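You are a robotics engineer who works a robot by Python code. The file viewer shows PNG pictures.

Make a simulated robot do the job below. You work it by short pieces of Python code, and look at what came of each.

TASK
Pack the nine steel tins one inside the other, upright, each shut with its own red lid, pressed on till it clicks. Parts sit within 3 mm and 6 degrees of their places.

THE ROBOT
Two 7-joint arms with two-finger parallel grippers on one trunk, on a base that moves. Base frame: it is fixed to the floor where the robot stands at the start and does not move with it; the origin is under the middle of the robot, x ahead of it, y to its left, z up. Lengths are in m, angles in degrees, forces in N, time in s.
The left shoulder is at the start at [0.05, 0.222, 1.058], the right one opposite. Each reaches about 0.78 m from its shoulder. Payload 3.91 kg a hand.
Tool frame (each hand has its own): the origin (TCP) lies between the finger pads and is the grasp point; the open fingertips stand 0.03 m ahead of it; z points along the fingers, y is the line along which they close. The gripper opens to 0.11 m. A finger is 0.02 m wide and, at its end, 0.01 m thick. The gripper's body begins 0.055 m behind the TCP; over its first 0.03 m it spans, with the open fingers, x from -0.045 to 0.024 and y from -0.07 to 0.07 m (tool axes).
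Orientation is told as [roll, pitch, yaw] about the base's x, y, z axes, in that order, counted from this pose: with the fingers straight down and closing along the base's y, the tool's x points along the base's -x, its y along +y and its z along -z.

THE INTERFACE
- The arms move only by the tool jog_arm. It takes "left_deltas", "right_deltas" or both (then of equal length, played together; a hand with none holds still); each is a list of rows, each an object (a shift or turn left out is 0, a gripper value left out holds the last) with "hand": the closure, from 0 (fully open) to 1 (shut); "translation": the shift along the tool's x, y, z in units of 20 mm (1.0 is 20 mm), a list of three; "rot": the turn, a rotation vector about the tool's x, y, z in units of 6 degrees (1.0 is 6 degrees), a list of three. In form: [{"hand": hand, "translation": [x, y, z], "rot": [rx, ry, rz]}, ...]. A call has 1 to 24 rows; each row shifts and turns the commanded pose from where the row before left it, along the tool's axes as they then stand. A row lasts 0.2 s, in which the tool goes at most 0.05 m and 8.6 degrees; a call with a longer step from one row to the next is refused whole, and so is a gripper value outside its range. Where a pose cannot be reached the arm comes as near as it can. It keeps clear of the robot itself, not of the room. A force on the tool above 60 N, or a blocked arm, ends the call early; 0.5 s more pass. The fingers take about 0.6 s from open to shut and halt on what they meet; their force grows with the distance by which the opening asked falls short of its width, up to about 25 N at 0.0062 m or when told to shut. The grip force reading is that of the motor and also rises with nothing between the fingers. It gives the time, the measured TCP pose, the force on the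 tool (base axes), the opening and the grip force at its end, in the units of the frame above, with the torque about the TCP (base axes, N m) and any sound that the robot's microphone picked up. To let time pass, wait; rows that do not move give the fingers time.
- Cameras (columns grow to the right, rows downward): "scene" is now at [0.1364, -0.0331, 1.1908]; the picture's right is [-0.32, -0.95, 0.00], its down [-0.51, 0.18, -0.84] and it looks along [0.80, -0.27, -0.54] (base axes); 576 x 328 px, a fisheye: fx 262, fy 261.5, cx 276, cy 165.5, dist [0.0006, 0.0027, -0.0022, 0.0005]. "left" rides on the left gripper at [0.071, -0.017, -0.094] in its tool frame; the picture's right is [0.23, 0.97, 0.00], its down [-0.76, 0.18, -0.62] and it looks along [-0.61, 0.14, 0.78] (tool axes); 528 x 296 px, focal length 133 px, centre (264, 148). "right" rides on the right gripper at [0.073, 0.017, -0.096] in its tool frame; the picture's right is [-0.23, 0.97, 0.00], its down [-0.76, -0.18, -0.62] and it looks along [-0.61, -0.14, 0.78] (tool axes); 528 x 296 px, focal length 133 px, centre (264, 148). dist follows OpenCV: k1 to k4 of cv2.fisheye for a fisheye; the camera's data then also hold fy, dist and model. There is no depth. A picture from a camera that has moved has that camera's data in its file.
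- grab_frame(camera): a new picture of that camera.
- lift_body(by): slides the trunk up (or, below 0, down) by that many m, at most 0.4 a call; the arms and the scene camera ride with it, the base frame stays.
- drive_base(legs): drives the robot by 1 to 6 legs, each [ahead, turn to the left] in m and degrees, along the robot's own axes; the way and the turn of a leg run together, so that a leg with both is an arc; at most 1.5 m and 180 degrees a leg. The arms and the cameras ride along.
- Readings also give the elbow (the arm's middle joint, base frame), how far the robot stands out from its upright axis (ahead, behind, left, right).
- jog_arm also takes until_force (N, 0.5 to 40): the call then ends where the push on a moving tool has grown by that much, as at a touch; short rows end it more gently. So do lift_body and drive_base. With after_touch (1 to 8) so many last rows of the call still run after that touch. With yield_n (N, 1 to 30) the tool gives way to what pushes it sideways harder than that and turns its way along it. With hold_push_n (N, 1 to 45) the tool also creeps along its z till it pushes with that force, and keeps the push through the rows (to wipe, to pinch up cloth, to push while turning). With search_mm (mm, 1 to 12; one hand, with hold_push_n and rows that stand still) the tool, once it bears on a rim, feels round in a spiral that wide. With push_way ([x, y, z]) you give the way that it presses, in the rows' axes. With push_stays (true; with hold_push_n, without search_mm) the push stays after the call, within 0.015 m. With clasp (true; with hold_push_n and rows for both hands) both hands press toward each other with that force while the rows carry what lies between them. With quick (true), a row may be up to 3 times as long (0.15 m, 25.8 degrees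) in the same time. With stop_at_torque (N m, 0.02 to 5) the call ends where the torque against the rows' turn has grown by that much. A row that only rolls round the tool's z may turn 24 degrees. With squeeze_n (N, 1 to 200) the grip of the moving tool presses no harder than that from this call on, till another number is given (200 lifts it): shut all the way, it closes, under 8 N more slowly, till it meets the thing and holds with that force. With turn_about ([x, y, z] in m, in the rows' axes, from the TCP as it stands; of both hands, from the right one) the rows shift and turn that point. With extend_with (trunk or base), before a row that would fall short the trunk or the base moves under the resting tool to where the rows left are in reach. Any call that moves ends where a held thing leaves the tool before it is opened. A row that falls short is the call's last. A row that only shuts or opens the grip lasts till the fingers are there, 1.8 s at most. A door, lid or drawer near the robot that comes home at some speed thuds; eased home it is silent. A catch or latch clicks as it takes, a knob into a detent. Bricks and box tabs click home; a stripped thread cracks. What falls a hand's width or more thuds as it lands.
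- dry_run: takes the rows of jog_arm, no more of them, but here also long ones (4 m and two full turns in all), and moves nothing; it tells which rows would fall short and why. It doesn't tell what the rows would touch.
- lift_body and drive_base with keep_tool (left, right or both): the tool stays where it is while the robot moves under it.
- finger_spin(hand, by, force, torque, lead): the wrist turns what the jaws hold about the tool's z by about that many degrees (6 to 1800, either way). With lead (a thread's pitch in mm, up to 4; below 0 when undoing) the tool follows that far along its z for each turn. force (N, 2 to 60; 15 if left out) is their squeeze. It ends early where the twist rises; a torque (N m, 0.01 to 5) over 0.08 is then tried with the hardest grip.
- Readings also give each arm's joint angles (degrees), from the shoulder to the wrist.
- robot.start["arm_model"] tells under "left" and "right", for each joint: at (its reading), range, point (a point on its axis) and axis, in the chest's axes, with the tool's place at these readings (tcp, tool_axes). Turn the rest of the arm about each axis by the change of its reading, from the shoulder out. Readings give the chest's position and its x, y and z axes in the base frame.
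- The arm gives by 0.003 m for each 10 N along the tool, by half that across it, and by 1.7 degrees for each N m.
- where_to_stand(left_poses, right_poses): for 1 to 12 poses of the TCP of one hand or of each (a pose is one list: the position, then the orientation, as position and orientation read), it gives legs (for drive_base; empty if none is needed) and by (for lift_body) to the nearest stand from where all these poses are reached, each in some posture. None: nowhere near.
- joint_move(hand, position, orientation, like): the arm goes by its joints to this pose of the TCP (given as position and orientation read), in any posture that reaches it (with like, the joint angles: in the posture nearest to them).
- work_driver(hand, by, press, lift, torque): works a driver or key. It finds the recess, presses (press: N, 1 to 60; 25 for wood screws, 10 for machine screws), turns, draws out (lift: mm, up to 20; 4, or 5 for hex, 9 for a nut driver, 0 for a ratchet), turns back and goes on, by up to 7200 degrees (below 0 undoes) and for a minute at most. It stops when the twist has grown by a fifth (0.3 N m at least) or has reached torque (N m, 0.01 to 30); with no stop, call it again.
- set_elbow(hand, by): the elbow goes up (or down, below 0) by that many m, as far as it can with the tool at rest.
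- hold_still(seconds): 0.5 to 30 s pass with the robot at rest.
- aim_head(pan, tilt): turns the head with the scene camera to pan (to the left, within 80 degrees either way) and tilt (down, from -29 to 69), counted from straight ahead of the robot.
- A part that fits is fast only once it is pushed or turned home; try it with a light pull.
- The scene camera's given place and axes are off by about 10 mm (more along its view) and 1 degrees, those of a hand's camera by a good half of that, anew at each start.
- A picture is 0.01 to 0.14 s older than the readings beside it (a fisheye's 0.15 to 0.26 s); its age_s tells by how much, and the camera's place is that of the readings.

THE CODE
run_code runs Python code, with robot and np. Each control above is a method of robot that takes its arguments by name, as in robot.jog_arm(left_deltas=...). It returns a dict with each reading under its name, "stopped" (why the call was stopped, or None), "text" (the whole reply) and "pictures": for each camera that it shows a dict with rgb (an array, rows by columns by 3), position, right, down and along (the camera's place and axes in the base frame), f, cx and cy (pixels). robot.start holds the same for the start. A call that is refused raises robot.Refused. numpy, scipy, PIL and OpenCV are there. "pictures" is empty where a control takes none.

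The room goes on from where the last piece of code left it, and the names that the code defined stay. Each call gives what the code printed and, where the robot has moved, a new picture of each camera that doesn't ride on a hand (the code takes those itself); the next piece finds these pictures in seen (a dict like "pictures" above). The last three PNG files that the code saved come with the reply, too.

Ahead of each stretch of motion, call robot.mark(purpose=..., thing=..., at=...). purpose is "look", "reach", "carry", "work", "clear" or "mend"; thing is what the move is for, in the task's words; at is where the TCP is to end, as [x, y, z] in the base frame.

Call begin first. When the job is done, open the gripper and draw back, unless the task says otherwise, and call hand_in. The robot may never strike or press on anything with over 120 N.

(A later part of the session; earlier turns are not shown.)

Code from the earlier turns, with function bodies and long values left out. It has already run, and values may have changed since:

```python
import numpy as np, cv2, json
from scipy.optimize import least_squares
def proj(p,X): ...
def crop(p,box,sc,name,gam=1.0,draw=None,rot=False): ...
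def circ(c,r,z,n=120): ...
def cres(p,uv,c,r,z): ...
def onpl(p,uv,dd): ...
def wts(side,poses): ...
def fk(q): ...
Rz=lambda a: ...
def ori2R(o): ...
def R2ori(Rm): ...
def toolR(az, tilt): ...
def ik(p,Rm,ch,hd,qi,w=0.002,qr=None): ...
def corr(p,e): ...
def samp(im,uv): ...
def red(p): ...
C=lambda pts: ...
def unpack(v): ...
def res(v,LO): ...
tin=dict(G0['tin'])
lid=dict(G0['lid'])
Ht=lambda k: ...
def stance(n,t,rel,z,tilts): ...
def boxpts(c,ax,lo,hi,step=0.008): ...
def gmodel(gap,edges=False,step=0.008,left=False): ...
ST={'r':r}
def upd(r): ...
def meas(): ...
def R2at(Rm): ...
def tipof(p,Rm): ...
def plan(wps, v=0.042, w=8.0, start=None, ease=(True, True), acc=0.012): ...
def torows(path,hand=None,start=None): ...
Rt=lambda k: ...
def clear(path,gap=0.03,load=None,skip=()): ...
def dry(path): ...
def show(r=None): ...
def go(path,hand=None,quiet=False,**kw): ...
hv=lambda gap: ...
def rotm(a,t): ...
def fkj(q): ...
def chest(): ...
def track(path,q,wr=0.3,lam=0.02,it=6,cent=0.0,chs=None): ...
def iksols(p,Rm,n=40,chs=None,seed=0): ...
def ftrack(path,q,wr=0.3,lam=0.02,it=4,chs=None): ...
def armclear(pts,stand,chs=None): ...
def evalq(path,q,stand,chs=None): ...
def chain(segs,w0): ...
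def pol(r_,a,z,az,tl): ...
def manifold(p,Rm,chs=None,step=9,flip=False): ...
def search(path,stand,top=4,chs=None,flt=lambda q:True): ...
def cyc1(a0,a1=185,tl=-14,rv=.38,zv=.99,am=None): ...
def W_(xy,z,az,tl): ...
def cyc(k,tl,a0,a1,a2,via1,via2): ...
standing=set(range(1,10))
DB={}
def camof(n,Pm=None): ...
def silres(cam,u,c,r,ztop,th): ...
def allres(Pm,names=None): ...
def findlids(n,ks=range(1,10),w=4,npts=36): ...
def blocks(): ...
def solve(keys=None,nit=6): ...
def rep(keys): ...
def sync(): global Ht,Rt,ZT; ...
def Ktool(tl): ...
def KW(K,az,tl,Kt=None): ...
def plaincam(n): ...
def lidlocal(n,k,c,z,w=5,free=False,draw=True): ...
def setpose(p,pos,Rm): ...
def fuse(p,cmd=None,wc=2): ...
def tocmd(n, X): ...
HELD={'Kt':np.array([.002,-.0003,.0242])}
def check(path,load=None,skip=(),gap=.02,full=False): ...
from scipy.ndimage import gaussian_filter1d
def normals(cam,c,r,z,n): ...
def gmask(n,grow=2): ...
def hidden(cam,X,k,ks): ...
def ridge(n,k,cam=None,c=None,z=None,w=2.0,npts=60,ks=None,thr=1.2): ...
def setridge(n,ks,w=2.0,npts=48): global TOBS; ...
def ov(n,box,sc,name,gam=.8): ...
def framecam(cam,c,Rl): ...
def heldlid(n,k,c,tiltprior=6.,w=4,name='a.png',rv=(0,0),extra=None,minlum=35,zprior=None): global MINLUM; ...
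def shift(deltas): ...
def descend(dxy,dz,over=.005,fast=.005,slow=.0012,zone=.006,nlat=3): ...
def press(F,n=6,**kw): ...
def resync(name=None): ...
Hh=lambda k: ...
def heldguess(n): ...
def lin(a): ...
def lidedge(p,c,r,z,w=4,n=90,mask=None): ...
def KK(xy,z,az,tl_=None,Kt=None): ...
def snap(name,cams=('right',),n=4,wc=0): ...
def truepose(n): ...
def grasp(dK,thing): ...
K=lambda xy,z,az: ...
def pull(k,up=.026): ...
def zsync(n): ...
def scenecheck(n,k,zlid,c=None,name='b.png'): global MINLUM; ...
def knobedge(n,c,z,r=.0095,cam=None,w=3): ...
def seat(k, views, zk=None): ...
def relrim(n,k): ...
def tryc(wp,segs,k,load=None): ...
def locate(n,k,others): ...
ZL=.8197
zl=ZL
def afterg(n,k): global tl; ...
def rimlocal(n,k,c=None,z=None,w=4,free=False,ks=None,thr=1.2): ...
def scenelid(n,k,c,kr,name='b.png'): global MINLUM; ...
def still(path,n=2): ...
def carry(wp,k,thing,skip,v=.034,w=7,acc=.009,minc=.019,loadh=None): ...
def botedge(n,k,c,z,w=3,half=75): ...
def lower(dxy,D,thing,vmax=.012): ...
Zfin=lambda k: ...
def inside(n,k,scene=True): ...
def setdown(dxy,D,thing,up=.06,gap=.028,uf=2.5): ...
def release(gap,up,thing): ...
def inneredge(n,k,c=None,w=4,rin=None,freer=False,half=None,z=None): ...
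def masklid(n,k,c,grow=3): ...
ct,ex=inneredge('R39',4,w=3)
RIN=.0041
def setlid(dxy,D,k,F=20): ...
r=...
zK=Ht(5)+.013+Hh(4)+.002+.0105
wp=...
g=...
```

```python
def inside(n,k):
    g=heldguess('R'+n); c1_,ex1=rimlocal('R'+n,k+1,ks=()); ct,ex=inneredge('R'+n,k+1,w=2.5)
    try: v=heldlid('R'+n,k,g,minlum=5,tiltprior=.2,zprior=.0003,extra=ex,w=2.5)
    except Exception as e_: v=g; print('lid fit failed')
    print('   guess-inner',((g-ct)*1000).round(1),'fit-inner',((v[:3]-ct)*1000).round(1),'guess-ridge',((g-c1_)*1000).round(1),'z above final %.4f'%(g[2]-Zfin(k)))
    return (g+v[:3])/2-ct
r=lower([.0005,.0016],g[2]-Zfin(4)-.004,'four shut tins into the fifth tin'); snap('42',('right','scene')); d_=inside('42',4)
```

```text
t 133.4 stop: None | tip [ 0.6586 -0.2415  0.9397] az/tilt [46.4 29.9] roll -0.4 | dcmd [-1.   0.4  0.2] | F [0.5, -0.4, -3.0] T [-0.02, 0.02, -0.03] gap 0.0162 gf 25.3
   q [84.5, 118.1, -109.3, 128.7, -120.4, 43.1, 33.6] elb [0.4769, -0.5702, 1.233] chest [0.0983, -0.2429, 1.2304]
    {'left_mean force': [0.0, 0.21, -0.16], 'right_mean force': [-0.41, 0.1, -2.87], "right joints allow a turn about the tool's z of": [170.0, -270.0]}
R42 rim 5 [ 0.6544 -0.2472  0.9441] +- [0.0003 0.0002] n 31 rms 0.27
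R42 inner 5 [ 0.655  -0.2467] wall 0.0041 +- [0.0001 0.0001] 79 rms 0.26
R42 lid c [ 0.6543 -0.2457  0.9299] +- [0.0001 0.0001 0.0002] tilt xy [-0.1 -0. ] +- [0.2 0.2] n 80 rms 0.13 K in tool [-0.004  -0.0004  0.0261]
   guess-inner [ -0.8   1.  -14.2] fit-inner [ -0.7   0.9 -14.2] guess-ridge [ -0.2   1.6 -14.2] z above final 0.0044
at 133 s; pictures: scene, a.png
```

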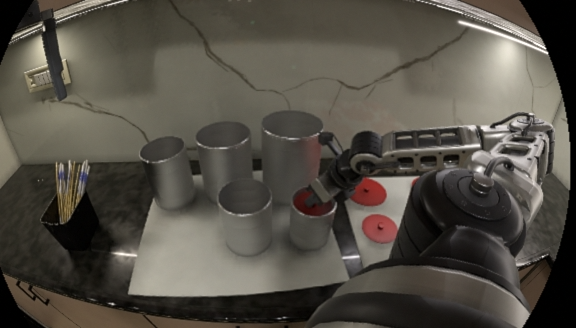

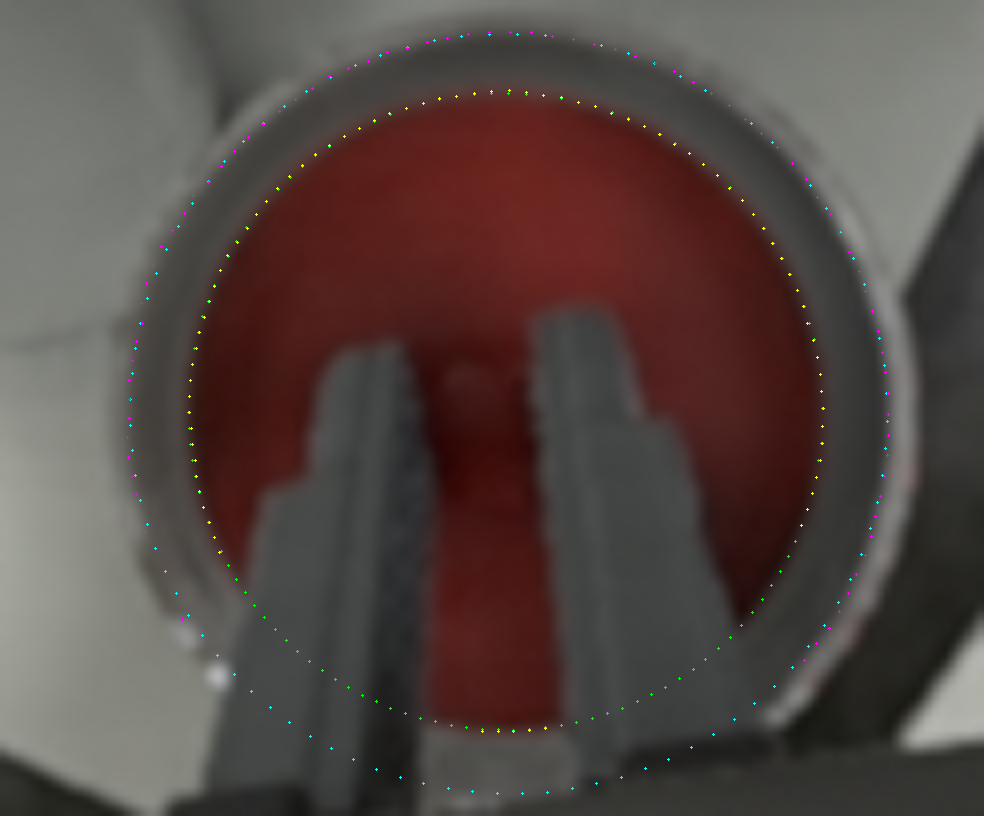

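```python
def finish(k,dxy,D,n,up=.05):
    thing='%d shut tins in tin %d'%(k,k+1)
    if not setdown(dxy,D,thing): return False
    snap(n+'a'); d_=inside(n+'a',k)
    if np.linalg.norm(d_[:2])>.0018: print('OFF CENTRE, still held'); return False
    release(.032,up,thing); snap(n+'b',('right','scene')); ct,ex=inneredge('R'+n+'b',k+1,w=3); c2_,_=rimlocal('R'+n+'b',k+1,ks=())
    v=heldlid('R'+n+'b',k,[*ct[:2],Zfin(k)],minlum=5,tiltprior=.05,zprior=1e-5,extra=ex,w=2.5); print('FINAL offset mm',((v[:2]-ct[:2])*1000).round(1),((v[:2]-c2_[:2])*1000).round(1)); rimlocal('S'+n+'b',k+1,ks=()); return True
if finish(4,[.0005,-.0007],.0044,'43'):
    tl,a0=25,25
    wp=[(.672,-.34,.995,38,28),KK(lid[5]+[-.003,.015],.92,a0+2),KK(lid[5],zl+.0105+.035,a0)]
    path=plan(wp,v=.04,w=8,acc=.013); e=check(path,gap=.034)
    p2=chain([[KK(lid[5],zl+.0105,a0)],[KK(lid[5]+[-.002,.01],.92,a0),KK(tin[5]+[.01,-.09],.995,35),KK(tin[5]+[0,-.04],.99,40),KK(tin[5],Ht(5)+.012,40)],[KK(tin[5],1.08,40),KK(tin[6],1.13,45),KK(tin[6],Ht(5)+.015,45)],[KK(tin[6],1.02,45)]],wp[-1]); e2=evalq(p2,e['q1'],standing); print('   then',e2['err'],e2['marg'],e2['mj'],e2['ac'],e2['q1'],e2['dq'],clear(p2,.024,skip=(5,6)))
```

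```text
t 135.1 stop: stopped in row 6 (right hand): the force on the tool changed by as much as was asked; the commanded pose now lies on the row's line, as far along as the tool got | tip [ 0.6592 -0.2432  0.9342] az/tilt [46.2 29.9] roll -0.3 | dcmd [0. 0. 0.] | F [-0.2, 0.1, -1.9] T [-0.03, -0.01, 0.01] gap 0.0162 gf 24.7
   q [84.4, 117.9, -110.3, 128.3, -121.4, 42.2, 34.1] elb [0.4774, -0.568, 1.2336] chest [0.0981, -0.2429, 1.2305]
    {"right joints allow a turn about the tool's z of": [170.0, -270.0], 'stopped in row 6 (right hand)': "the force on the tool changed by as much as was asked; the commanded pose now lies on the row's line, as far along as the tool got"}
down 0.0055 of 0.0044
R43a rim 5 [ 0.6549 -0.2467  0.9441] +- [0.0002 0.0001] n 31 rms 0.16
R43a inner 5 [ 0.6556 -0.2463] wall 0.0041 +- [0.0001 0.0001] 80 rms 0.19
R43a lid c [ 0.6552 -0.2464  0.9243] +- [0.0001 0.0001 0.0002] tilt xy [-0.1 -0.1] +- [0.2 0.2] n 78 rms 0.18 K in tool [-0.0042 -0.0004  0.0262]
   guess-inner [ -0.5   0.  -19.7] fit-inner [ -0.4  -0.1 -19.8] guess-ridge [  0.2   0.4 -19.7] z above final -0.0011
t 137.0 stop: None | tip [ 0.658  -0.2437  0.9856] az/tilt [46.2 29.9] roll -0.3 | dcmd [-2.2 -1.   1.6] | F [-0.5, 0.2, -1.4] T [-0.02, 0.01, 0.0] gap 0.0322 gf 0.1
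   q [83.6, 121.6, -98.7, 131.7, -110.9, 49.9, 28.5] elb [0.4644, -0.5763, 1.2414] chest [0.0979, -0.2429, 1.2305]
    {"right joints allow a turn about the tool's z of": [150.0, -280.0]}
R43b inner 5 [ 0.6559 -0.2469] wall 0.0041 +- [0.0002 0.0002] 59 rms 0.28
R43b rim 5 [ 0.6553 -0.2475  0.9441] +- [0.0006 0.0003] n 16 rms 0.11
R43b lid c [ 0.6549 -0.2468  0.9255] +- [0.0001 0.0001 0.    ] tilt xy [-0. -0.] +- [0.  0.1] n 73 rms 0.25 K in tool [-0.0279  0.0005  0.0695]
FINAL offset mm [-1.   0.1] [-0.3  0.6]
S43b rim 5 [ 0.6555 -0.2473  0.9441] +- [0.0009 0.0004] n 38 rms 0.29
n 10 err 0.0 marg 7.5 (5, 2) arm 0.182 ('tin5', 9) qend [90, 135, -124, 107, -108, 33, 13] dq 6.0 | {} | every row is in reach
   then 0.0 7.7 (4, 2) (np.float64(0.142), 'tin6', 21) [73, 85, -75, 125, -113, 74, 55] 10.0 {'table': (0.008, 'fin2', 1)}
at 137 s; pictures: scene, a.png
```

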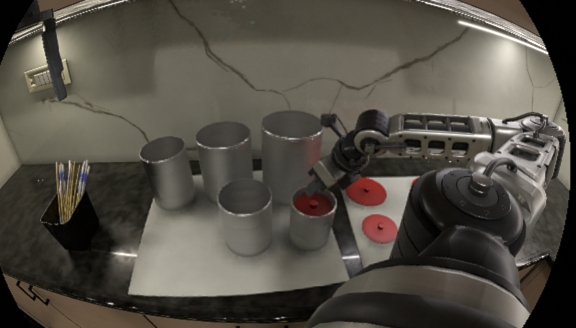

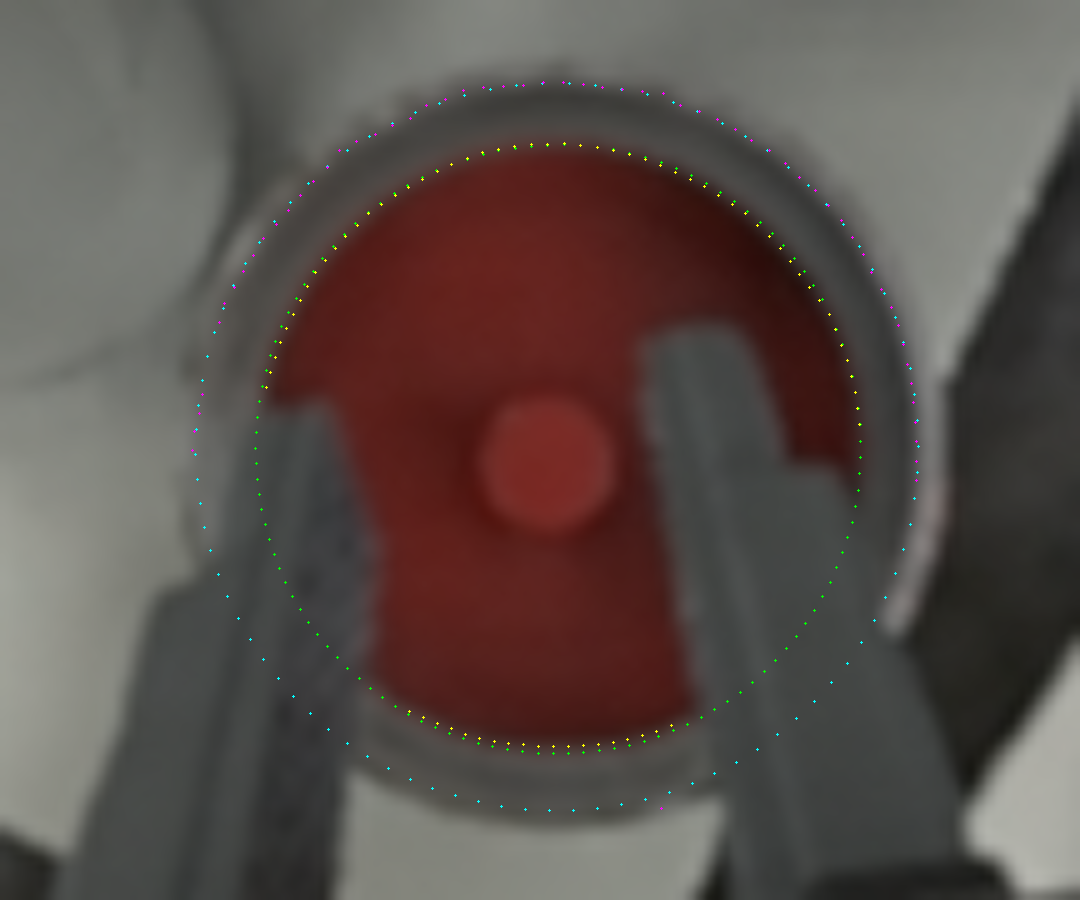

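```python
robot.mark(purpose='reach',thing='knob of the fifth red lid',at=path[-1][0].tolist())
go(still(path,1),hand=hv(.034)); snap('44')
dK=locate('R44',5,(7,9))
```

```text
t 139.6 stop: None | tip [ 0.6868 -0.4502  0.8613] az/tilt [25.3 24.8] roll -0.3 | dcmd [-1.5  1.8 -0.1] | F [0.3, -0.4, 0.0] T [-0.04, 0.04, 0.0] gap 0.0343 gf 0.0
   q [85.5, 134.0, -123.0, 107.9, -105.5, 30.1, 13.1] elb [0.3998, -0.6019, 1.229] chest [0.0969, -0.2426, 1.2248]
    {"right joints allow a turn about the tool's z of": [170.0, -260.0]}
lid 5 (array([ 0.6839, -0.4525,  0.8197]), 72, 0.15) map [ 0.6853 -0.4536] free (array([ 0.6839, -0.4525,  0.8196]), 72, 0.15)
   other 7 (array([ 0.8436, -0.4384,  0.8195]), 38, 0.06) [ 0.8456 -0.4393]
   other 9 (array([ 0.6704, -0.613 ,  0.8201]), 57, 0.06) [ 0.6712 -0.6148]
dK [ 0.0007 -0.0001 -0.0339]
at 140 s; pictures: scene, a.png
```

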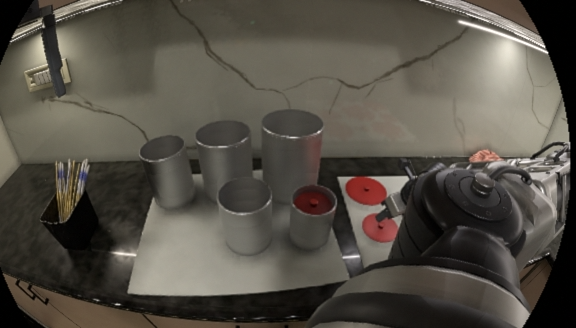

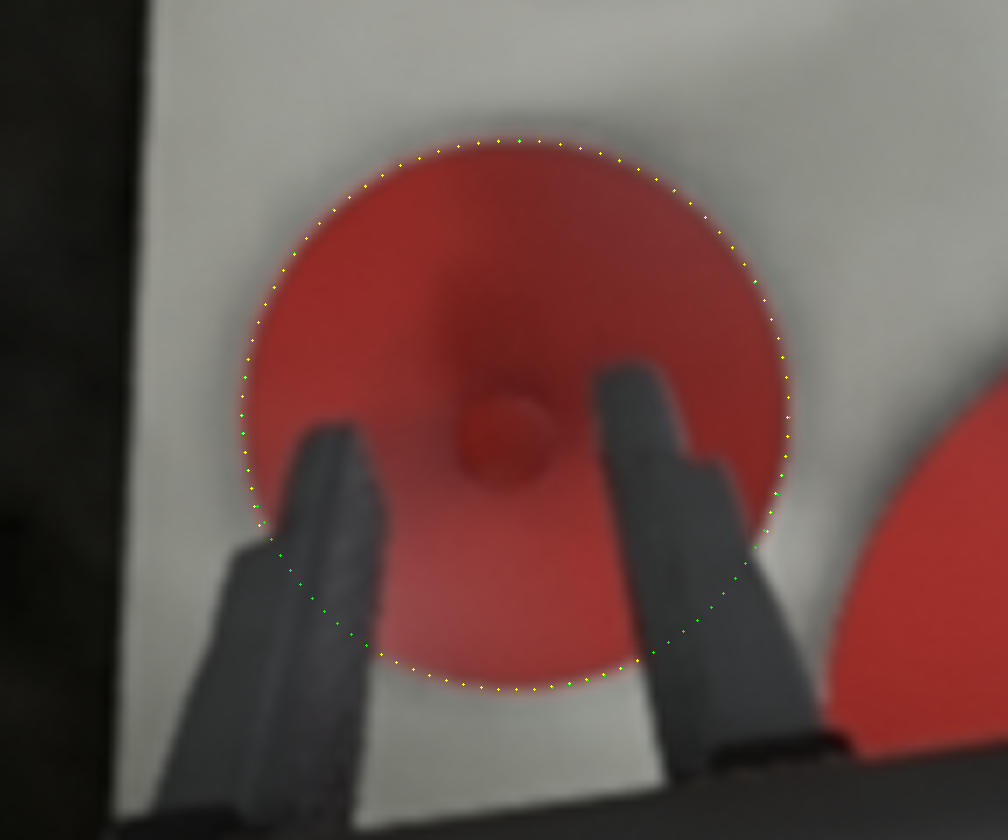

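```python
def afterg(n,k):
    HELD['Kt']=Ktool(tl); v=heldlid(n,k,heldguess(n),tiltprior=.3); p_,R_=DB[n]['tcp']
    HELD['Kt']=R_.T@(v[:3]+[0,0,.0105]-p_); print('Kt',HELD['Kt'],'true tilt',R2at(R_),'roll',np.degrees(R_[2,1]).round(2))
def overtin(n,k,others=()):
    snap(n,('right','scene')); g=heldguess('R'+n); masklid('R'+n,k,g); ct,ex=inneredge('R'+n,k,w=3); rimlocal('R'+n,k,ks=())
    v=heldlid('R'+n,k,g,minlum=5,tiltprior=.2,zprior=.0005,extra=ex,w=2.5); print('lid-rim guess',g-ct,'fit',v[:3]-ct,'map',tin[k],'raw-cmd',DB['R'+n]['raw'][0]-ST['cmd'][0])
    try: scenelid('S'+n,k,g,k)
    except Exception: print('scene hidden')
    return (g+v[:3])/2,ct
r=grasp(dK+[0,0,-.0007],'knob of the fifth red lid'); snap('45'); afterg('R45',5); tl=24.9
if .014<r['right_finger_gap']<.02:
    wp=[K(lid[5]+[-.003,.008],.92,27),K(tin[5]+[.014,-.125],.985,34),K(tin[5]+[0,-.04],Ht(5)+.012+.03,42)]
    if carry(wp,5,'fifth red lid to the fifth tin',('tin5','table'),v=.04,w=8,acc=.013,loadh=.012):
        g,ct=overtin('46',5)
```

```text
t 141.9 stop: None | tip [ 0.6886 -0.4506  0.8264] az/tilt [25.3 24.8] roll -0.3 | dcmd [-0.4  1.5 -0.4] | F [-0.5, 0.4, 0.2] T [0.01, 0.01, -0.01] gap 0.0167 gf 25.2
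   q [89.7, 130.9, -130.8, 103.5, -109.2, 25.8, 15.5] elb [0.4108, -0.6011, 1.2143] chest [0.0968, -0.2426, 1.2248]
    {"right joints allow a turn about the tool's z of": [170.0, -260.0]}
R45 lid c [ 0.6848 -0.4524  0.8195] +- [0.0001 0.0001 0.0002] tilt xy [0.1 0.4] +- [0.3 0.5] n 90 rms 0.11 K in tool [-0.0012 -0.0003  0.0252]
Kt [-0.0013 -0.0003  0.0251] true tilt (np.float64(25.399952101277975), np.float64(24.82853875282418)) roll -0.31
n 10 err 0.0 marg 7.6 (4, 2) arm 0.168 ('counter', 0) qend [74, 126, -91, 130, -103, 50, 26] dq 8.0 | {'tin5': (0.025, 'load', 6), 'table': (0.021, 'fin2', 0)} | every row is in reach
t 144.4 stop: None | tip [ 0.6581 -0.2867  0.9821] az/tilt [42.2 24.9] roll -0.3 | dcmd [ 0.5 -1.3 -0.6] | F [-0.3, 0.2, 0.7] T [0.02, -0.01, -0.02] gap 0.0167 gf 24.3
   q [75.6, 126.0, -93.5, 130.3, -104.1, 49.8, 25.4] elb [0.4425, -0.5834, 1.2658] chest [0.0974, -0.2423, 1.2295]
    {'left_mean force': [-0.08, -0.1, -0.55], 'right_mean force': [-0.08, -0.13, -0.35], "right joints allow a turn about the tool's z of": [150.0, -200.0]}
R46 inner 5 [ 0.6552 -0.2467] wall 0.0041 +- [0.0002 0.0002] 46 rms 0.31
R46 rim 5 [ 0.6543 -0.2467  0.9441] +- [0.0009 0.0006] n 13 rms 0.11
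R46 lid c [ 0.6541 -0.2877  0.9747] +- [0.0001 0.0001 0.0002] tilt xy [-0.  0.] +- [0.2 0.2] n 70 rms 0.54 K in tool [-0.0009 -0.0004  0.0257]
lid-rim guess [-0.0014 -0.0414  0.031 ] fit [-0.0011 -0.041   0.0306] map [ 0.6551 -0.2474] raw-cmd [-0.0012 -0.0009 -0.001 ]
scene lid [ 0.6561 -0.2898  0.0555] 43
S46 rim 5 [ 0.6568 -0.2471  0.9441] +- [0.0009 0.0006] n 18 rms 0.11
   scene lid-rim mm [ -0.7 -42.7] along view 8.3 left -41.9 view dir [ 0.98 -0.21]
at 144 s; pictures: scene, a.png, b.png
```

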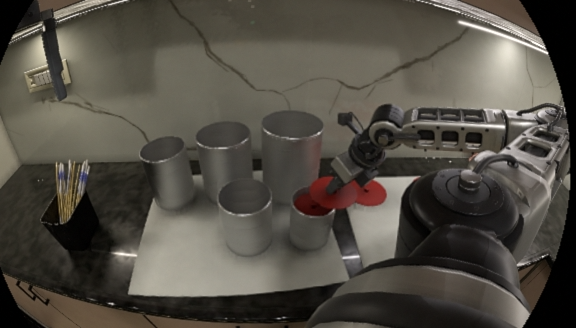

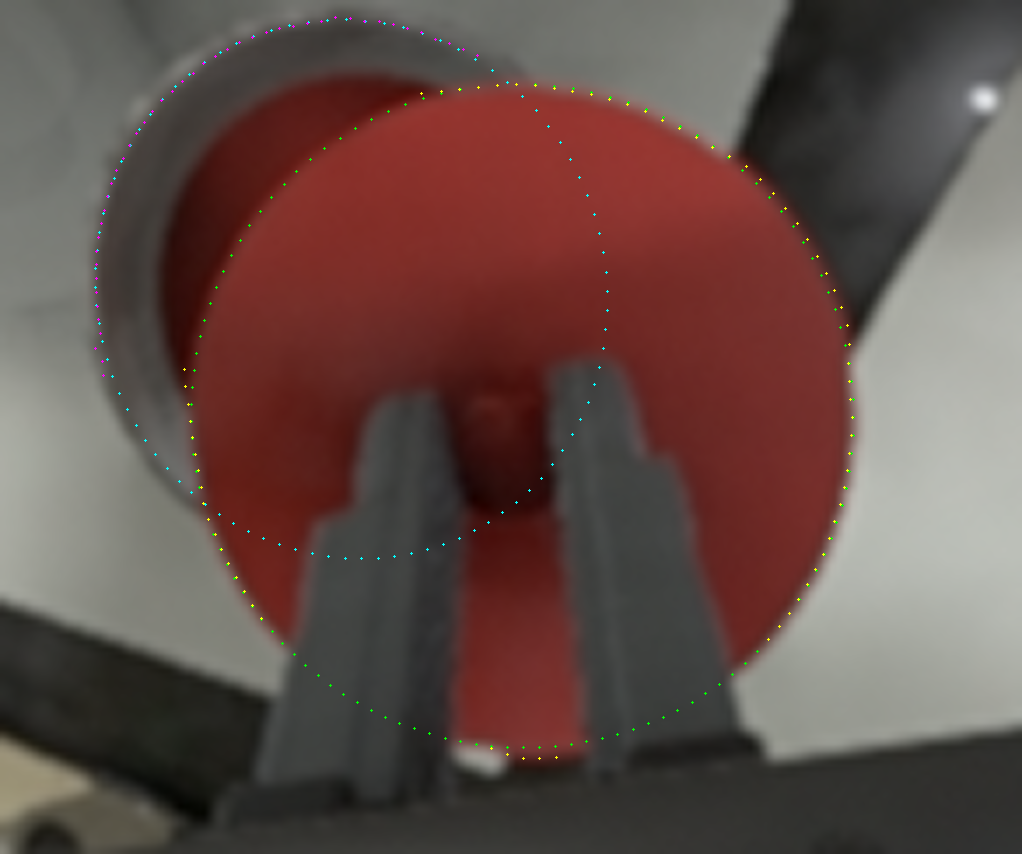

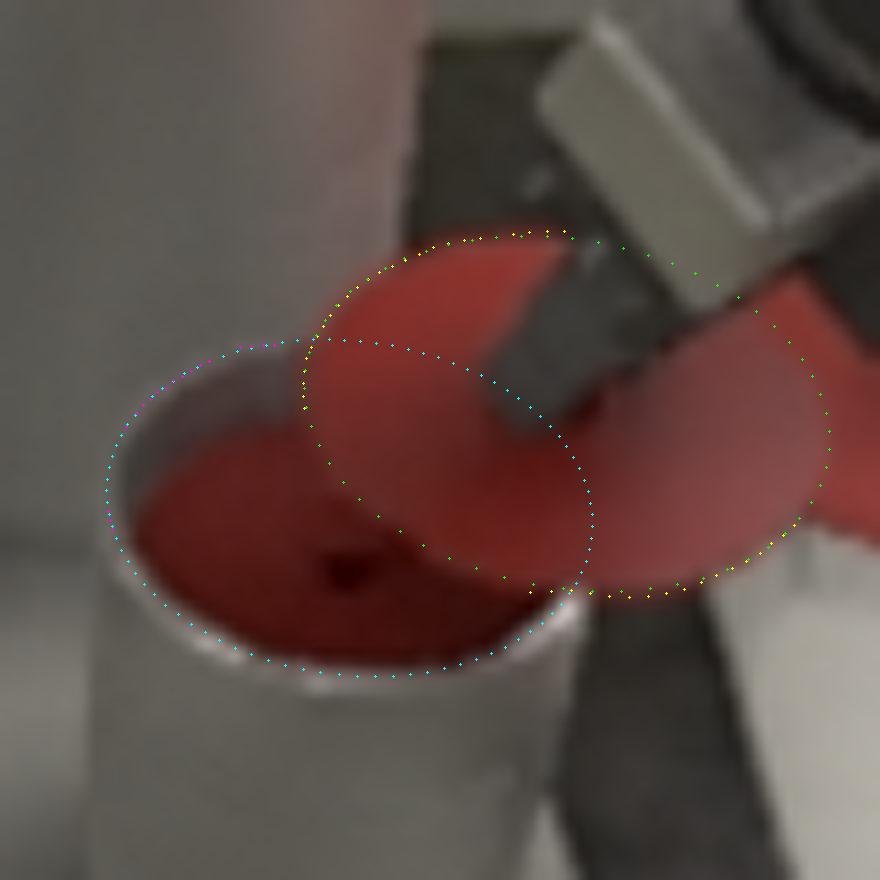

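```python
r=setlid([.0011,.0413],g[2]-Ht(5)-.002,5)
if r.get('heard')=='snap':
    r=pull(5,.028); snap('47',('right','scene')); print(DB['R47']['raw'][0]-ST['cmd'][0]); v=heldlid('R47',5,heldguess('R47'),minlum=5,tiltprior=.3); crop(DB['S47'],(270,170,360,260),10,'b.png',.8)
```

```text
t 147.8 stop: None | tip [ 0.6588 -0.2451  0.9566] az/tilt [42.2 24.9] roll -0.3 | dcmd [ 0.1 -1.   1.6] | F [-0.1, 0.1, -0.3] T [0.02, -0.02, -0.03] gap 0.0167 gf 25.5
   q [75.6, 116.0, -97.1, 129.2, -113.6, 49.5, 37.7] elb [0.4875, -0.5625, 1.2556] chest [0.0975, -0.2416, 1.2286]
    {"right joints allow a turn about the tool's z of": [140.0, -220.0]}
down 0.0255 of 0.0283
t 149.2 stop: None | tip [ 0.6584 -0.2446  0.953 ] az/tilt [42.3 25.9] roll -0.1 | dcmd [0. 0. 0.] | F [0.0, -2.9, 19.4] T [0.12, -0.11, 0.07] gap 0.0162 gf 25.2
   q [75.3, 115.9, -98.1, 129.2, -115.8, 48.0, 38.9] elb [0.4883, -0.5592, 1.2545] chest [0.0976, -0.2413, 1.2283]
    {'left_mean force': [-0.06, -0.01, -0.14], 'right_mean force': [0.74, -2.28, 15.38], "right joints allow a turn about the tool's z of": [140.0, -280.0], 'heard': 'snap'}
moved [-0.8  0.2 -3.8]

total down 0.0293
t 150.7 stop: None | tip [ 0.6576 -0.2436  0.9728] az/tilt [42.3 24.7] roll -0.2 | dcmd [-1.   0.6 -2.1] | F [0.3, 0.1, -4.9] T [-0.04, 0.01, -0.01] gap 0.0162 gf 24.4
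   q [75.4, 117.0, -93.2, 130.0, -110.2, 52.2, 36.0] elb [0.4802, -0.5595, 1.258] chest [0.0976, -0.2413, 1.229]
    {'left_mean force': [-0.12, 0.0, -0.27], 'right_mean force': [-0.05, 0.18, -4.49], "right joints allow a turn about the tool's z of": [140.0, -290.0]}
[-0.0013 -0.0002 -0.0026]
R47 lid c [ 0.6541 -0.2466  0.9672] +- [0.0002 0.0001 0.0002] tilt xy [-0.3 -2.6] +- [0.4 0.6] n 90 rms 0.23 K in tool [-0.0016 -0.0009  0.0234]
at 151 s; pictures: scene, a.png, b.png
```

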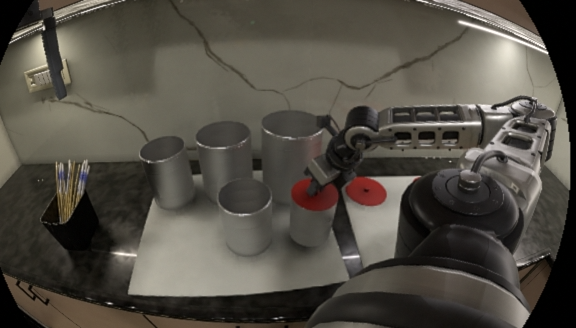

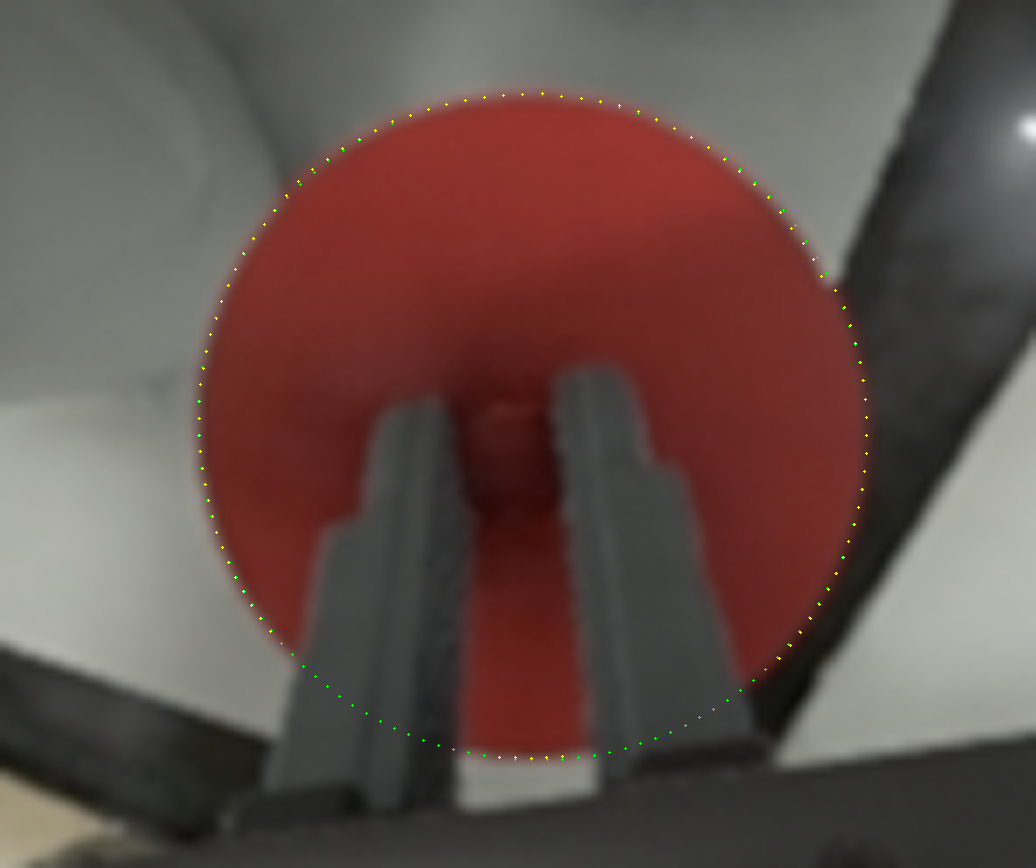

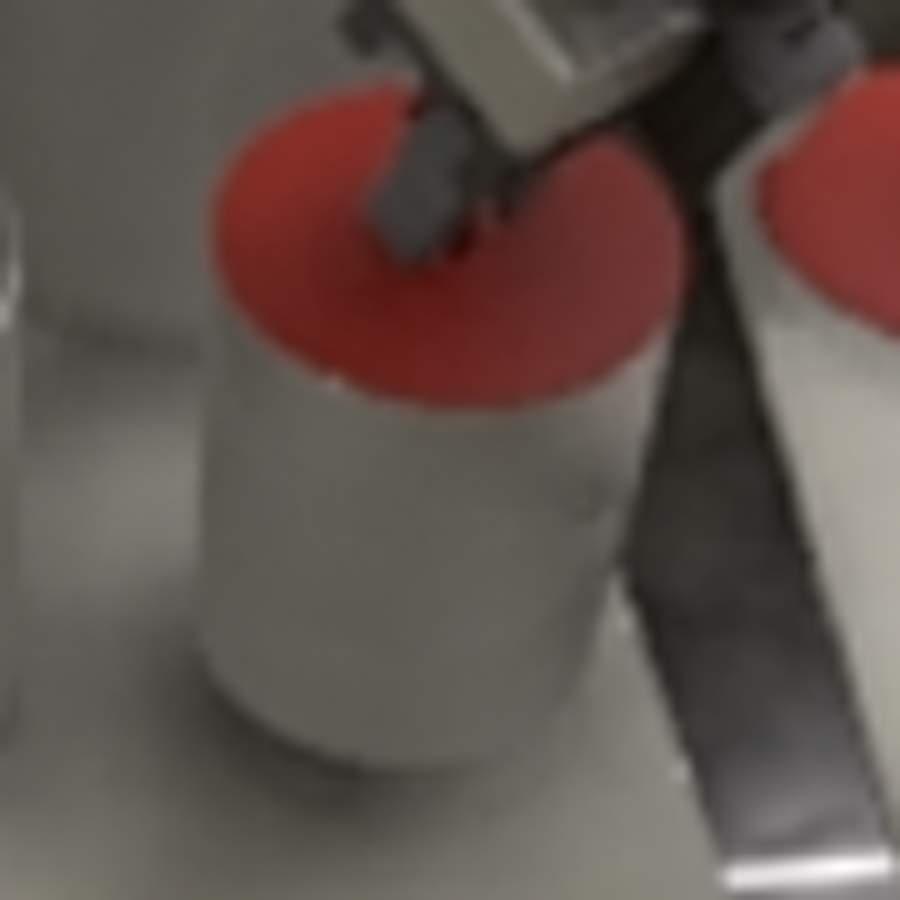

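```python
zsync('R47'); standing.discard(5); HELD['Kt']=np.array([-.0013,-.0004,.0247]); tl=25.0
tin[6]=(tin[6]+rimlocal('S47',6,ks=())[0][:2])/2
zK=Ht(6)+.013+Hh(5)+.002+.0105
def hovercheck(n,k,others):
    snap(n,('right','scene')); g=heldguess('R'+n); print('guess',g,'raw-cmd',DB['R'+n]['raw'][0]-ST['cmd'][0],'guess-map',((g[:2]-tin[k+1])*1000).round(1))
    for j in others: c_,_=rimlocal('R'+n,j,ks=()); print('   frame offset by tin',j,((c_[:2]-tin[j])*1000).round(1))
    for j in LEFT:
        try: c_=lidlocal('R'+n,j,lid[j],ZL,draw=False,w=3); print('   frame offset by lid',j,((c_[0][:2]-lid[j])*1000).round(1),c_[1:])
        except Exception: pass
    cam=plaincam('R'+n); crop(DB['R'+n],(0,0,528,296),3,'a.png',.8,[(proj(cam,circ(tin[j],Rt(j)-.002,Ht(j)-.0005,90)),(0,255,0)) for j in standing])
    try: scenelid('S'+n,k,g,k+1); botedge('S'+n,k,g,g[2]-Hh(k)-.001)
    except Exception: print('scene hidden')
    return g
LEFT=[7,8,9]
wp=[K([.654,-.244],1.07,42),K([.65,-.215],zK+.012,43),K([.638,-.13],zK+.014,45),K(tin[6],zK,46)]
if carry(wp,5,'five shut tins into the sixth tin',('tin6','table'),v=.03,acc=.008):
    g=hovercheck('48',5,(7,8,9))
```

```text
S47 rim 6 [ 0.631  -0.0887  0.9695] +- [0.0003 0.0003] n 80 rms 0.25
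n 14 err 0.0001 marg 12.4 (3, 4) arm 0.158 ('cab', 7) qend [78, 83, -58, 122, -100, 92, 49] dq 7.0 | {'tin6': (0.013, 'load', 13)} | every row is in reach
t 154.0 stop: None | tip [ 0.6334 -0.0862  1.1213] az/tilt [46.1 25.2] roll -0.5 | dcmd [-0.4  0.1  0.9] | F [0.4, 0.2, -5.5] T [-0.03, 0.04, 0.03] gap 0.0164 gf 25.4
   q [77.9, 83.0, -57.9, 122.5, -99.6, 91.2, 49.1] elb [0.5885, -0.4296, 1.2298] chest [0.0969, -0.2417, 1.2303]
    {'left_mean force': [0.01, 0.06, -0.27], 'right_mean force': [-0.2, -0.51, -5.29], "right joints allow a turn about the tool's z of": [120.0, -220.0]}
guess [ 0.6301 -0.0891  1.1143] raw-cmd [-0.0011 -0.0005  0.0002] guess-map [-1.2 -0.3]
R48 rim 7 [0.7704 0.1791 0.9948] +- [0.0005 0.0007] n 18 rms 0.09
   frame offset by tin 7 [-0.8  2.3]
R48 rim 8 [0.8172 0.0033 1.0201] +- [0.0002 0.0003] n 43 rms 0.23
   frame offset by tin 8 [0.3 0.8]
R48 rim 9 [ 0.8469 -0.1862  1.0455] +- [0.0004 0.0004] n 72 rms 0.53
   frame offset by tin 9 [0.  0.7]
   frame offset by lid 7 [-2.   0.9] (90, 0.07)
   frame offset by lid 8 [-1.7  1.4] (90, 0.09)
   frame offset by lid 9 [-2.5  1.8] (49, 0.27)
scene lid [ 0.6299 -0.0894  0.0547] 78
S48 rim 6 [ 0.6306 -0.0888  0.9695] +- [0.0003 0.0003] n 65 rms 0.20
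   scene lid-rim mm [-0.6 -0.6] along view -0.8 left -0.5 view dir [0.97 0.24]
S48 bottom [ 0.6283 -0.0884] 50 rms 0.19 view [0.97 0.24]
at 154 s; pictures: scene, a.png, b.png
```

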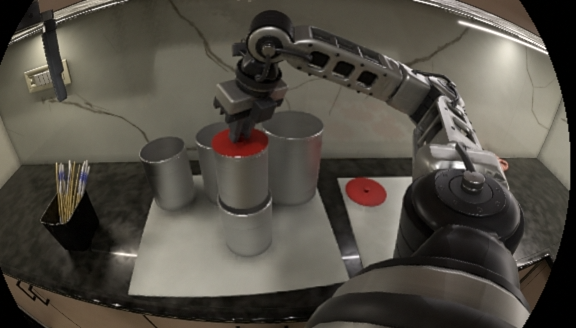

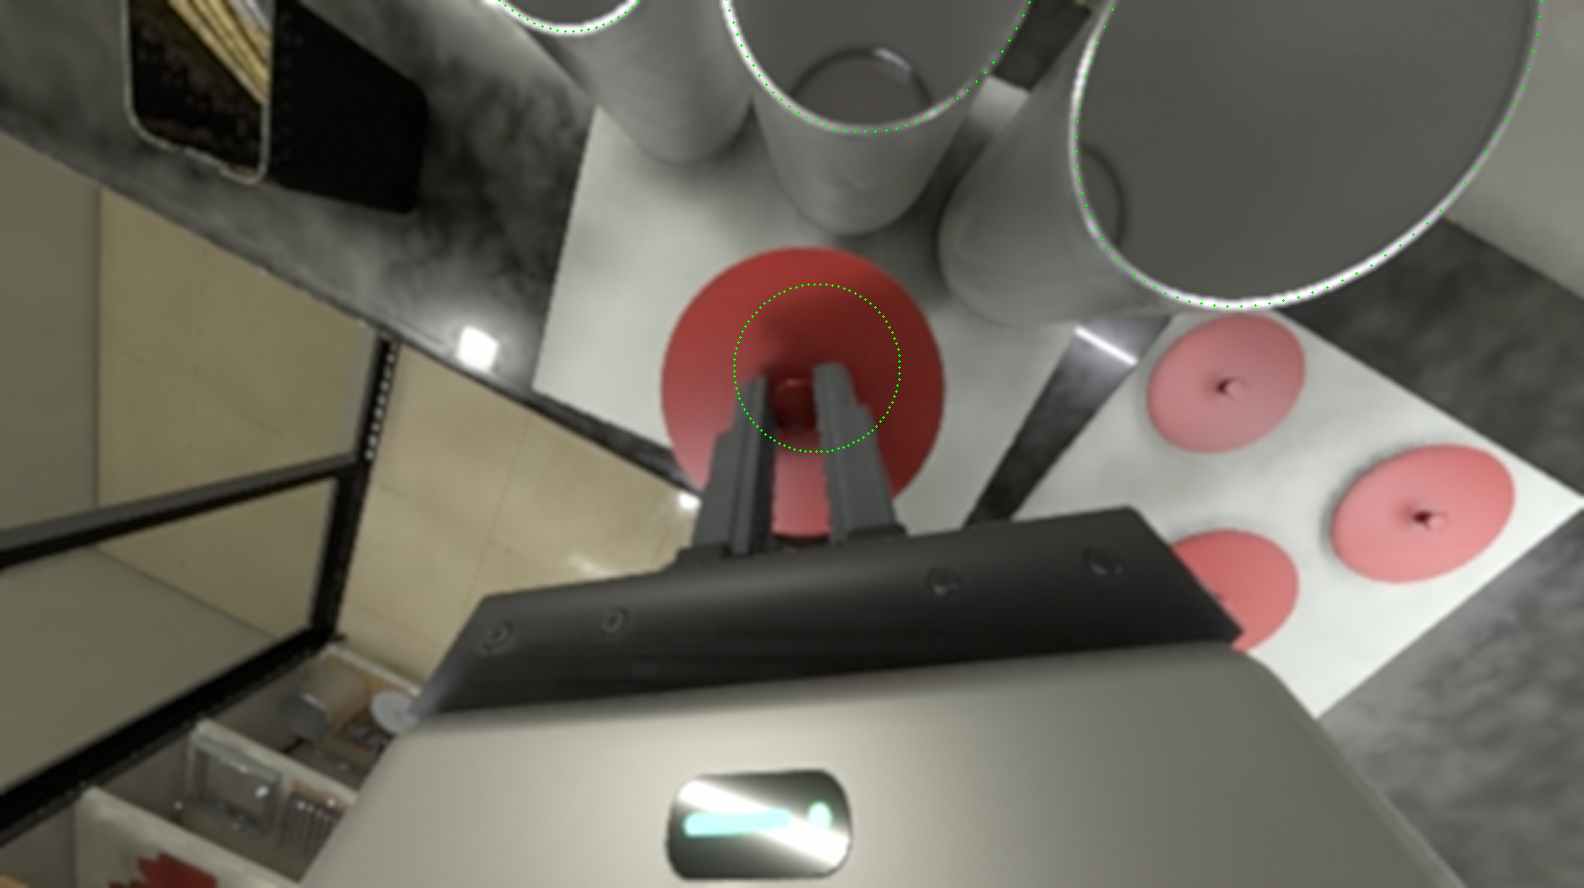

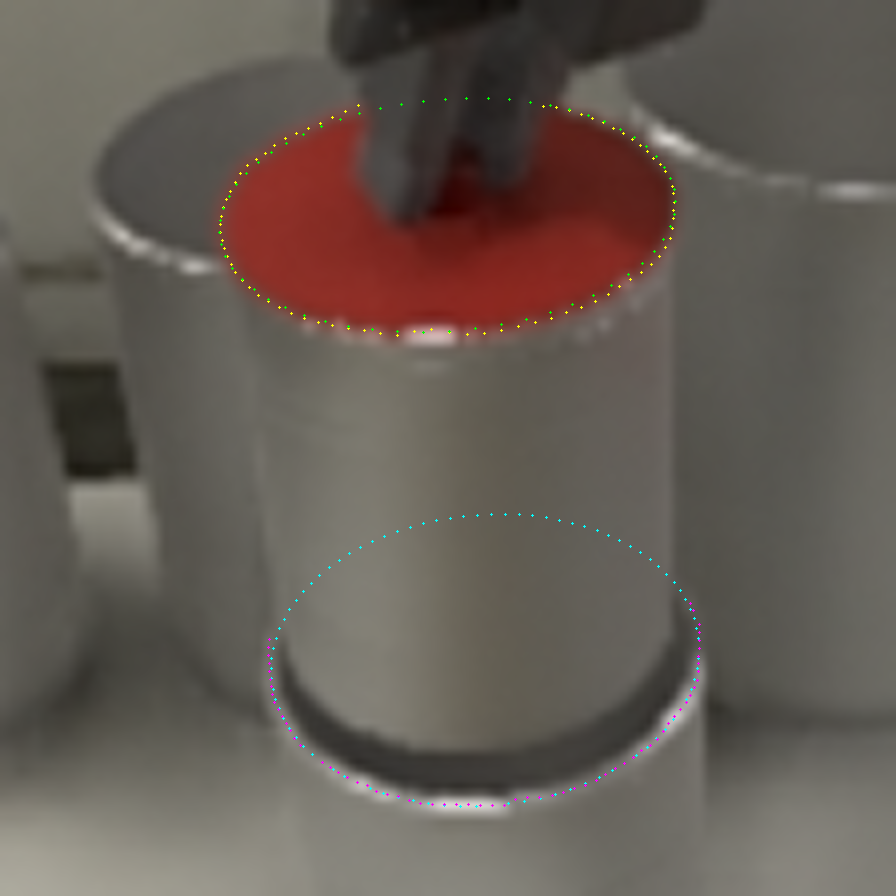

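```python
r=lower([.0007,.0006],g[2]-Zfin(5)-.004,'five shut tins into the sixth tin'); snap('49',('right',)); d_=inside('49',5)
```

```text
t 158.1 stop: None | tip [ 0.6334 -0.0857  0.9608] az/tilt [46.1 24.9] roll -0.1 | dcmd [-1.1  0.3 -0. ] | F [-0.2, -0.3, -4.9] T [-0.04, 0.02, 0.04] gap 0.0164 gf 24.9
   q [57.8, 84.2, -71.0, 123.4, -120.8, 66.0, 57.1] elb [0.5849, -0.439, 1.2093] chest [0.0969, -0.2416, 1.2303]
    {'left_mean force': [-0.23, 0.36, 0.19], 'right_mean force': [0.1, -0.33, -5.2], "right joints allow a turn about the tool's z of": [110.0, -230.0]}
R49 rim 6 [ 0.631  -0.0884  0.9695] +- [0.0001 0.0002] n 33 rms 0.28
R49 inner 6 [ 0.6313 -0.0876] wall 0.0041 +- [0.0001 0.0001] 84 rms 0.26
R49 lid c [ 0.6308 -0.0878  0.9542] +- [0.0001 0.0001 0.0001] tilt xy [-0.1 -0. ] +- [0.3 0.2] n 89 rms 0.15 K in tool [-0.0005 -0.0006  0.0246]
   guess-inner [ -0.8  -0.8 -15.7] fit-inner [ -0.5  -0.2 -15.3] guess-ridge [ -0.6  -0.  -15.7] z above final 0.0030
at 158 s; pictures: scene, a.png
```

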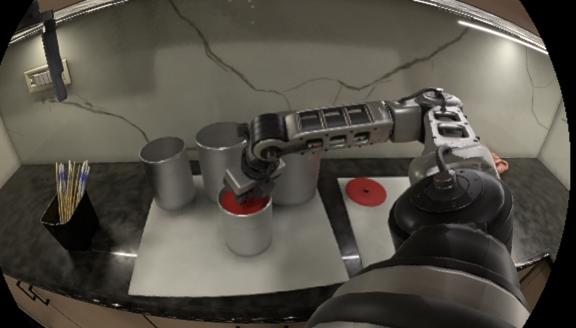

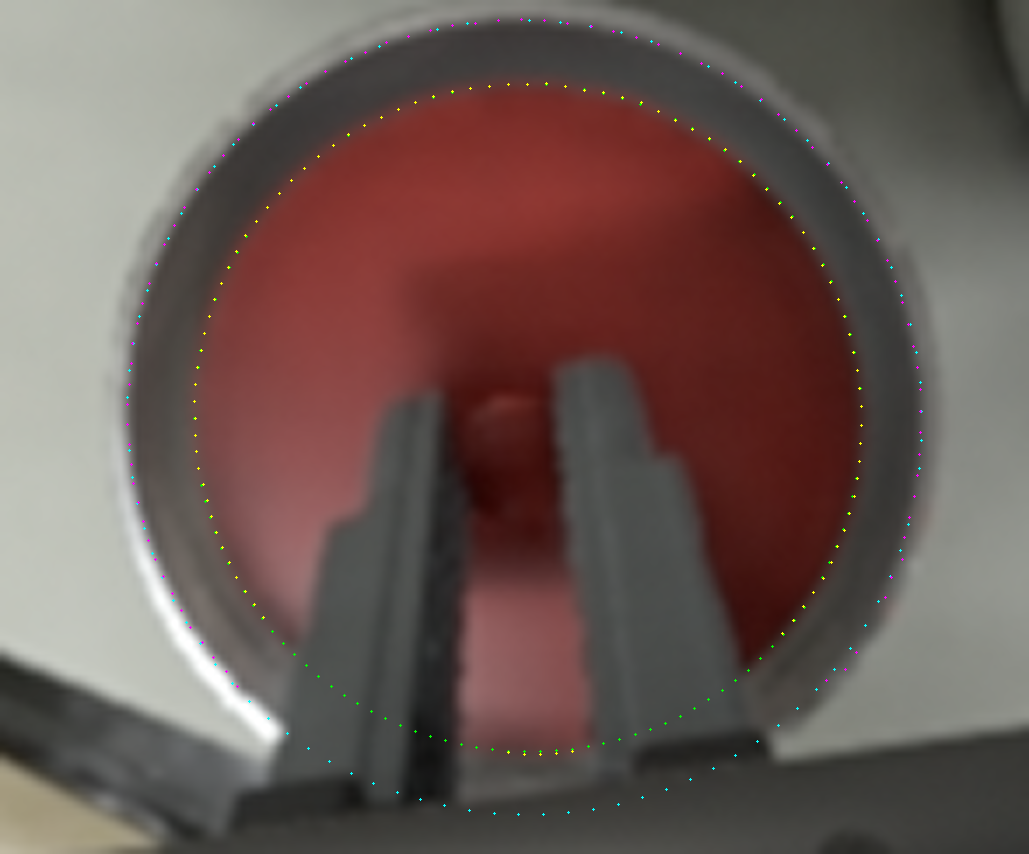

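```python
def setdown(dxy,D,thing,uf=None):
    pre=ST['cmd']; z0=meas()[0][2]; dxy=np.array(dxy,float); Wt=-ST['r'].get('right_mean force',[0,0,-2])[2]
    path=shift([[*dxy,-.0005]]+[[*dxy,-z] for z in np.arange(.0017,D+.008+.0006*Wt,.0012)][:23])
    robot.mark(purpose='carry',thing=thing,at=(pre[0]+[*dxy,-D]).tolist())
    r=go(path,until_force=uf or max(2.5,Wt*.9)); dn=z0-meas()[0][2]; print('down %.4f of %.4f'%(dn,D))
    ST['cmd']=(np.r_[pre[0][:2]+dxy,pre[0][2]-dn],pre[1])
    if not r['stopped'] or abs(dn-D)>.005: print('CHECK'); return False
    return True
if finish(5,[.0004,.0001],.0035,'50'):
    tl=38
    for a0,a1 in((-55,45),(-80,55),(-35,60)):
        wp=[(.68,-.22,1.0,15,31),(.68,-.48,.93,(a0+15)/2-5,36),KK(lid[6]+[.02,.04],.885,a0+5),KK(lid[6],zl+.0105+.035,a0)]
        path=plan(wp,v=.047,w=8.4,acc=.016); print(a0,a1); e=check(path,gap=.034)
        p2=chain([[KK(lid[6],zl+.0105,a0)],[KK(lid[6]+[.015,.02],.88,a0+3),(.69,-.50,.94,(a0+15)/2,tl),(.68,-.25,1.01,22,tl),KK(tin[6]+[0,-.045],1.015,a1),KK(tin[6],Ht(6)+.012,a1)],[KK(tin[6]+[.01,.03],1.06,a1),KK(tin[7]+[-.08,-.1],1.19,40),KK(tin[7],1.18,35),KK(tin[7],Ht(6)+.017,35)],[KK(tin[7],1.04,35)]],wp[-1]); e2=evalq(p2,e['q1'],standing); print('   then',e2['err'],e2['marg'],e2['mj'],e2['ac'],e2['q1'],e2['dq'],clear(p2,.024,skip=(6,7)))
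```

```text
t 160.1 stop: stopped in row 7 (right hand): the force on the tool changed by as much as was asked; the commanded pose now lies on the row's line, as far along as the tool got | tip [ 0.6329 -0.086   0.9569] az/tilt [46.2 24.9] roll 0.0 | dcmd [0. 0. 0.] | F [-0.3, -1.1, -2.3] T [-0.03, 0.0, 0.03] gap 0.0164 gf 25.0
   q [57.4, 84.0, -71.2, 123.1, -121.4, 65.6, 57.3] elb [0.5857, -0.4374, 1.2084] chest [0.0966, -0.2416, 1.2303]
    {"right joints allow a turn about the tool's z of": [110.0, -230.0], 'stopped in row 7 (right hand)': "the force on the tool changed by as much as was asked; the commanded pose now lies on the row's line, as far along as the tool got"}
down 0.0039 of 0.0035
R50a rim 6 [ 0.631  -0.0886  0.9695] +- [0.0002 0.0004] n 33 rms 0.47
R50a inner 6 [ 0.6313 -0.0878] wall 0.0041 +- [0.0001 0.0001] 84 rms 0.23
R50a lid c [ 0.6309 -0.088   0.9506] +- [0.0001 0.0001 0.0002] tilt xy [-0.2 -0. ] +- [0.3 0.2] n 83 rms 0.21 K in tool [-0.0007 -0.0005  0.0245]
   guess-inner [ -0.7  -0.6 -19.3] fit-inner [ -0.4  -0.3 -18.8] guess-ridge [ -0.4   0.2 -19.3] z above final -0.0006
t 161.9 stop: None | tip [ 0.6328 -0.0858  1.0077] az/tilt [46.2 24.9] roll 0.0 | dcmd [-2.1  0.1  0.8] | F [0.1, 0.4, 1.6] T [0.02, 0.02, -0.01] gap 0.0322 gf 0.1
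   q [62.1, 85.3, -65.9, 124.9, -113.9, 72.8, 54.0] elb [0.583, -0.4428, 1.2169] chest [0.0965, -0.2417, 1.2303]
    {"right joints allow a turn about the tool's z of": [110.0, -220.0]}
R50b inner 6 [ 0.6312 -0.088 ] wall 0.0041 +- [0.0001 0.0001] 85 rms 0.19
R50b rim 6 [ 0.6309 -0.0879  0.9695] +- [0.0002 0.0004] n 30 rms 0.11
R50b lid c [ 0.6305 -0.0882  0.9508] +- [0.0001 0.0001 0.    ] tilt xy [ 0. -0.] +- [0.  0.1] n 83 rms 0.31 K in tool [-0.0221 -0.0002  0.0704]
FINAL offset mm [-0.7 -0.1] [-0.5 -0.2]
S50b rim 6 [ 0.6325 -0.0878  0.9695] +- [0.0009 0.0005] n 28 rms 0.31
-55 45
n 19 err 0.0 marg 5.2 (16, 2) arm 0.167 ('counter', 18) qend [73, 142, -141, 92, -156, 25, 126] dq 8.0 | {'tin6': (0.03, 'fin', 2)} | every row is in reach
   then 0.0001 1.0 (1, 3) (np.float64(0.053), 'cab', 30) [73, 27, -50, 49, -145, 71, 37] 19.0 {'tin7': (0.031, 'body', 35), 'tin8': (0.027, 'body', 35), 'table': (0.004, 'fin2', 1)}
-80 55
n 20 err 0.0 marg 7.7 (19, 3) arm 0.167 ('counter', 19) qend [67, 130, -139, 89, -130, 36, 134] dq 8.0 | {'tin6': (0.03, 'fin', 2)} | every row is in reach
   then 0.0001 0.0 (1, 3) (np.float64(0.053), 'cab', 32) [73, 27, -51, 49, -145, 71, 37] 19.0 {'tin7': (0.031, 'body', 37), 'tin8': (0.027, 'body', 37), 'table': (0.004, 'fin2', 1)}
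-35 60
n 19 err 0.0062 marg 0.0 (13, 5) arm 0.169 ('counter', 18) qend [76, 147, -141, 87, -164, 8, 110] dq 7.0 | {'tin6': (0.03, 'fin', 2)} | every row is in reach
   then 0.0061 0.0 (0, 2) (np.float64(0.053), 'cab', 32) [72, 26, -47, 49, -147, 72, 36] 19.0 {'tin7': (0.031, 'body', 37), 'tin8': (0.027, 'body', 37), 'table': (0.004, 'fin2', 1)}
at 162 s; pictures: scene, a.png
```

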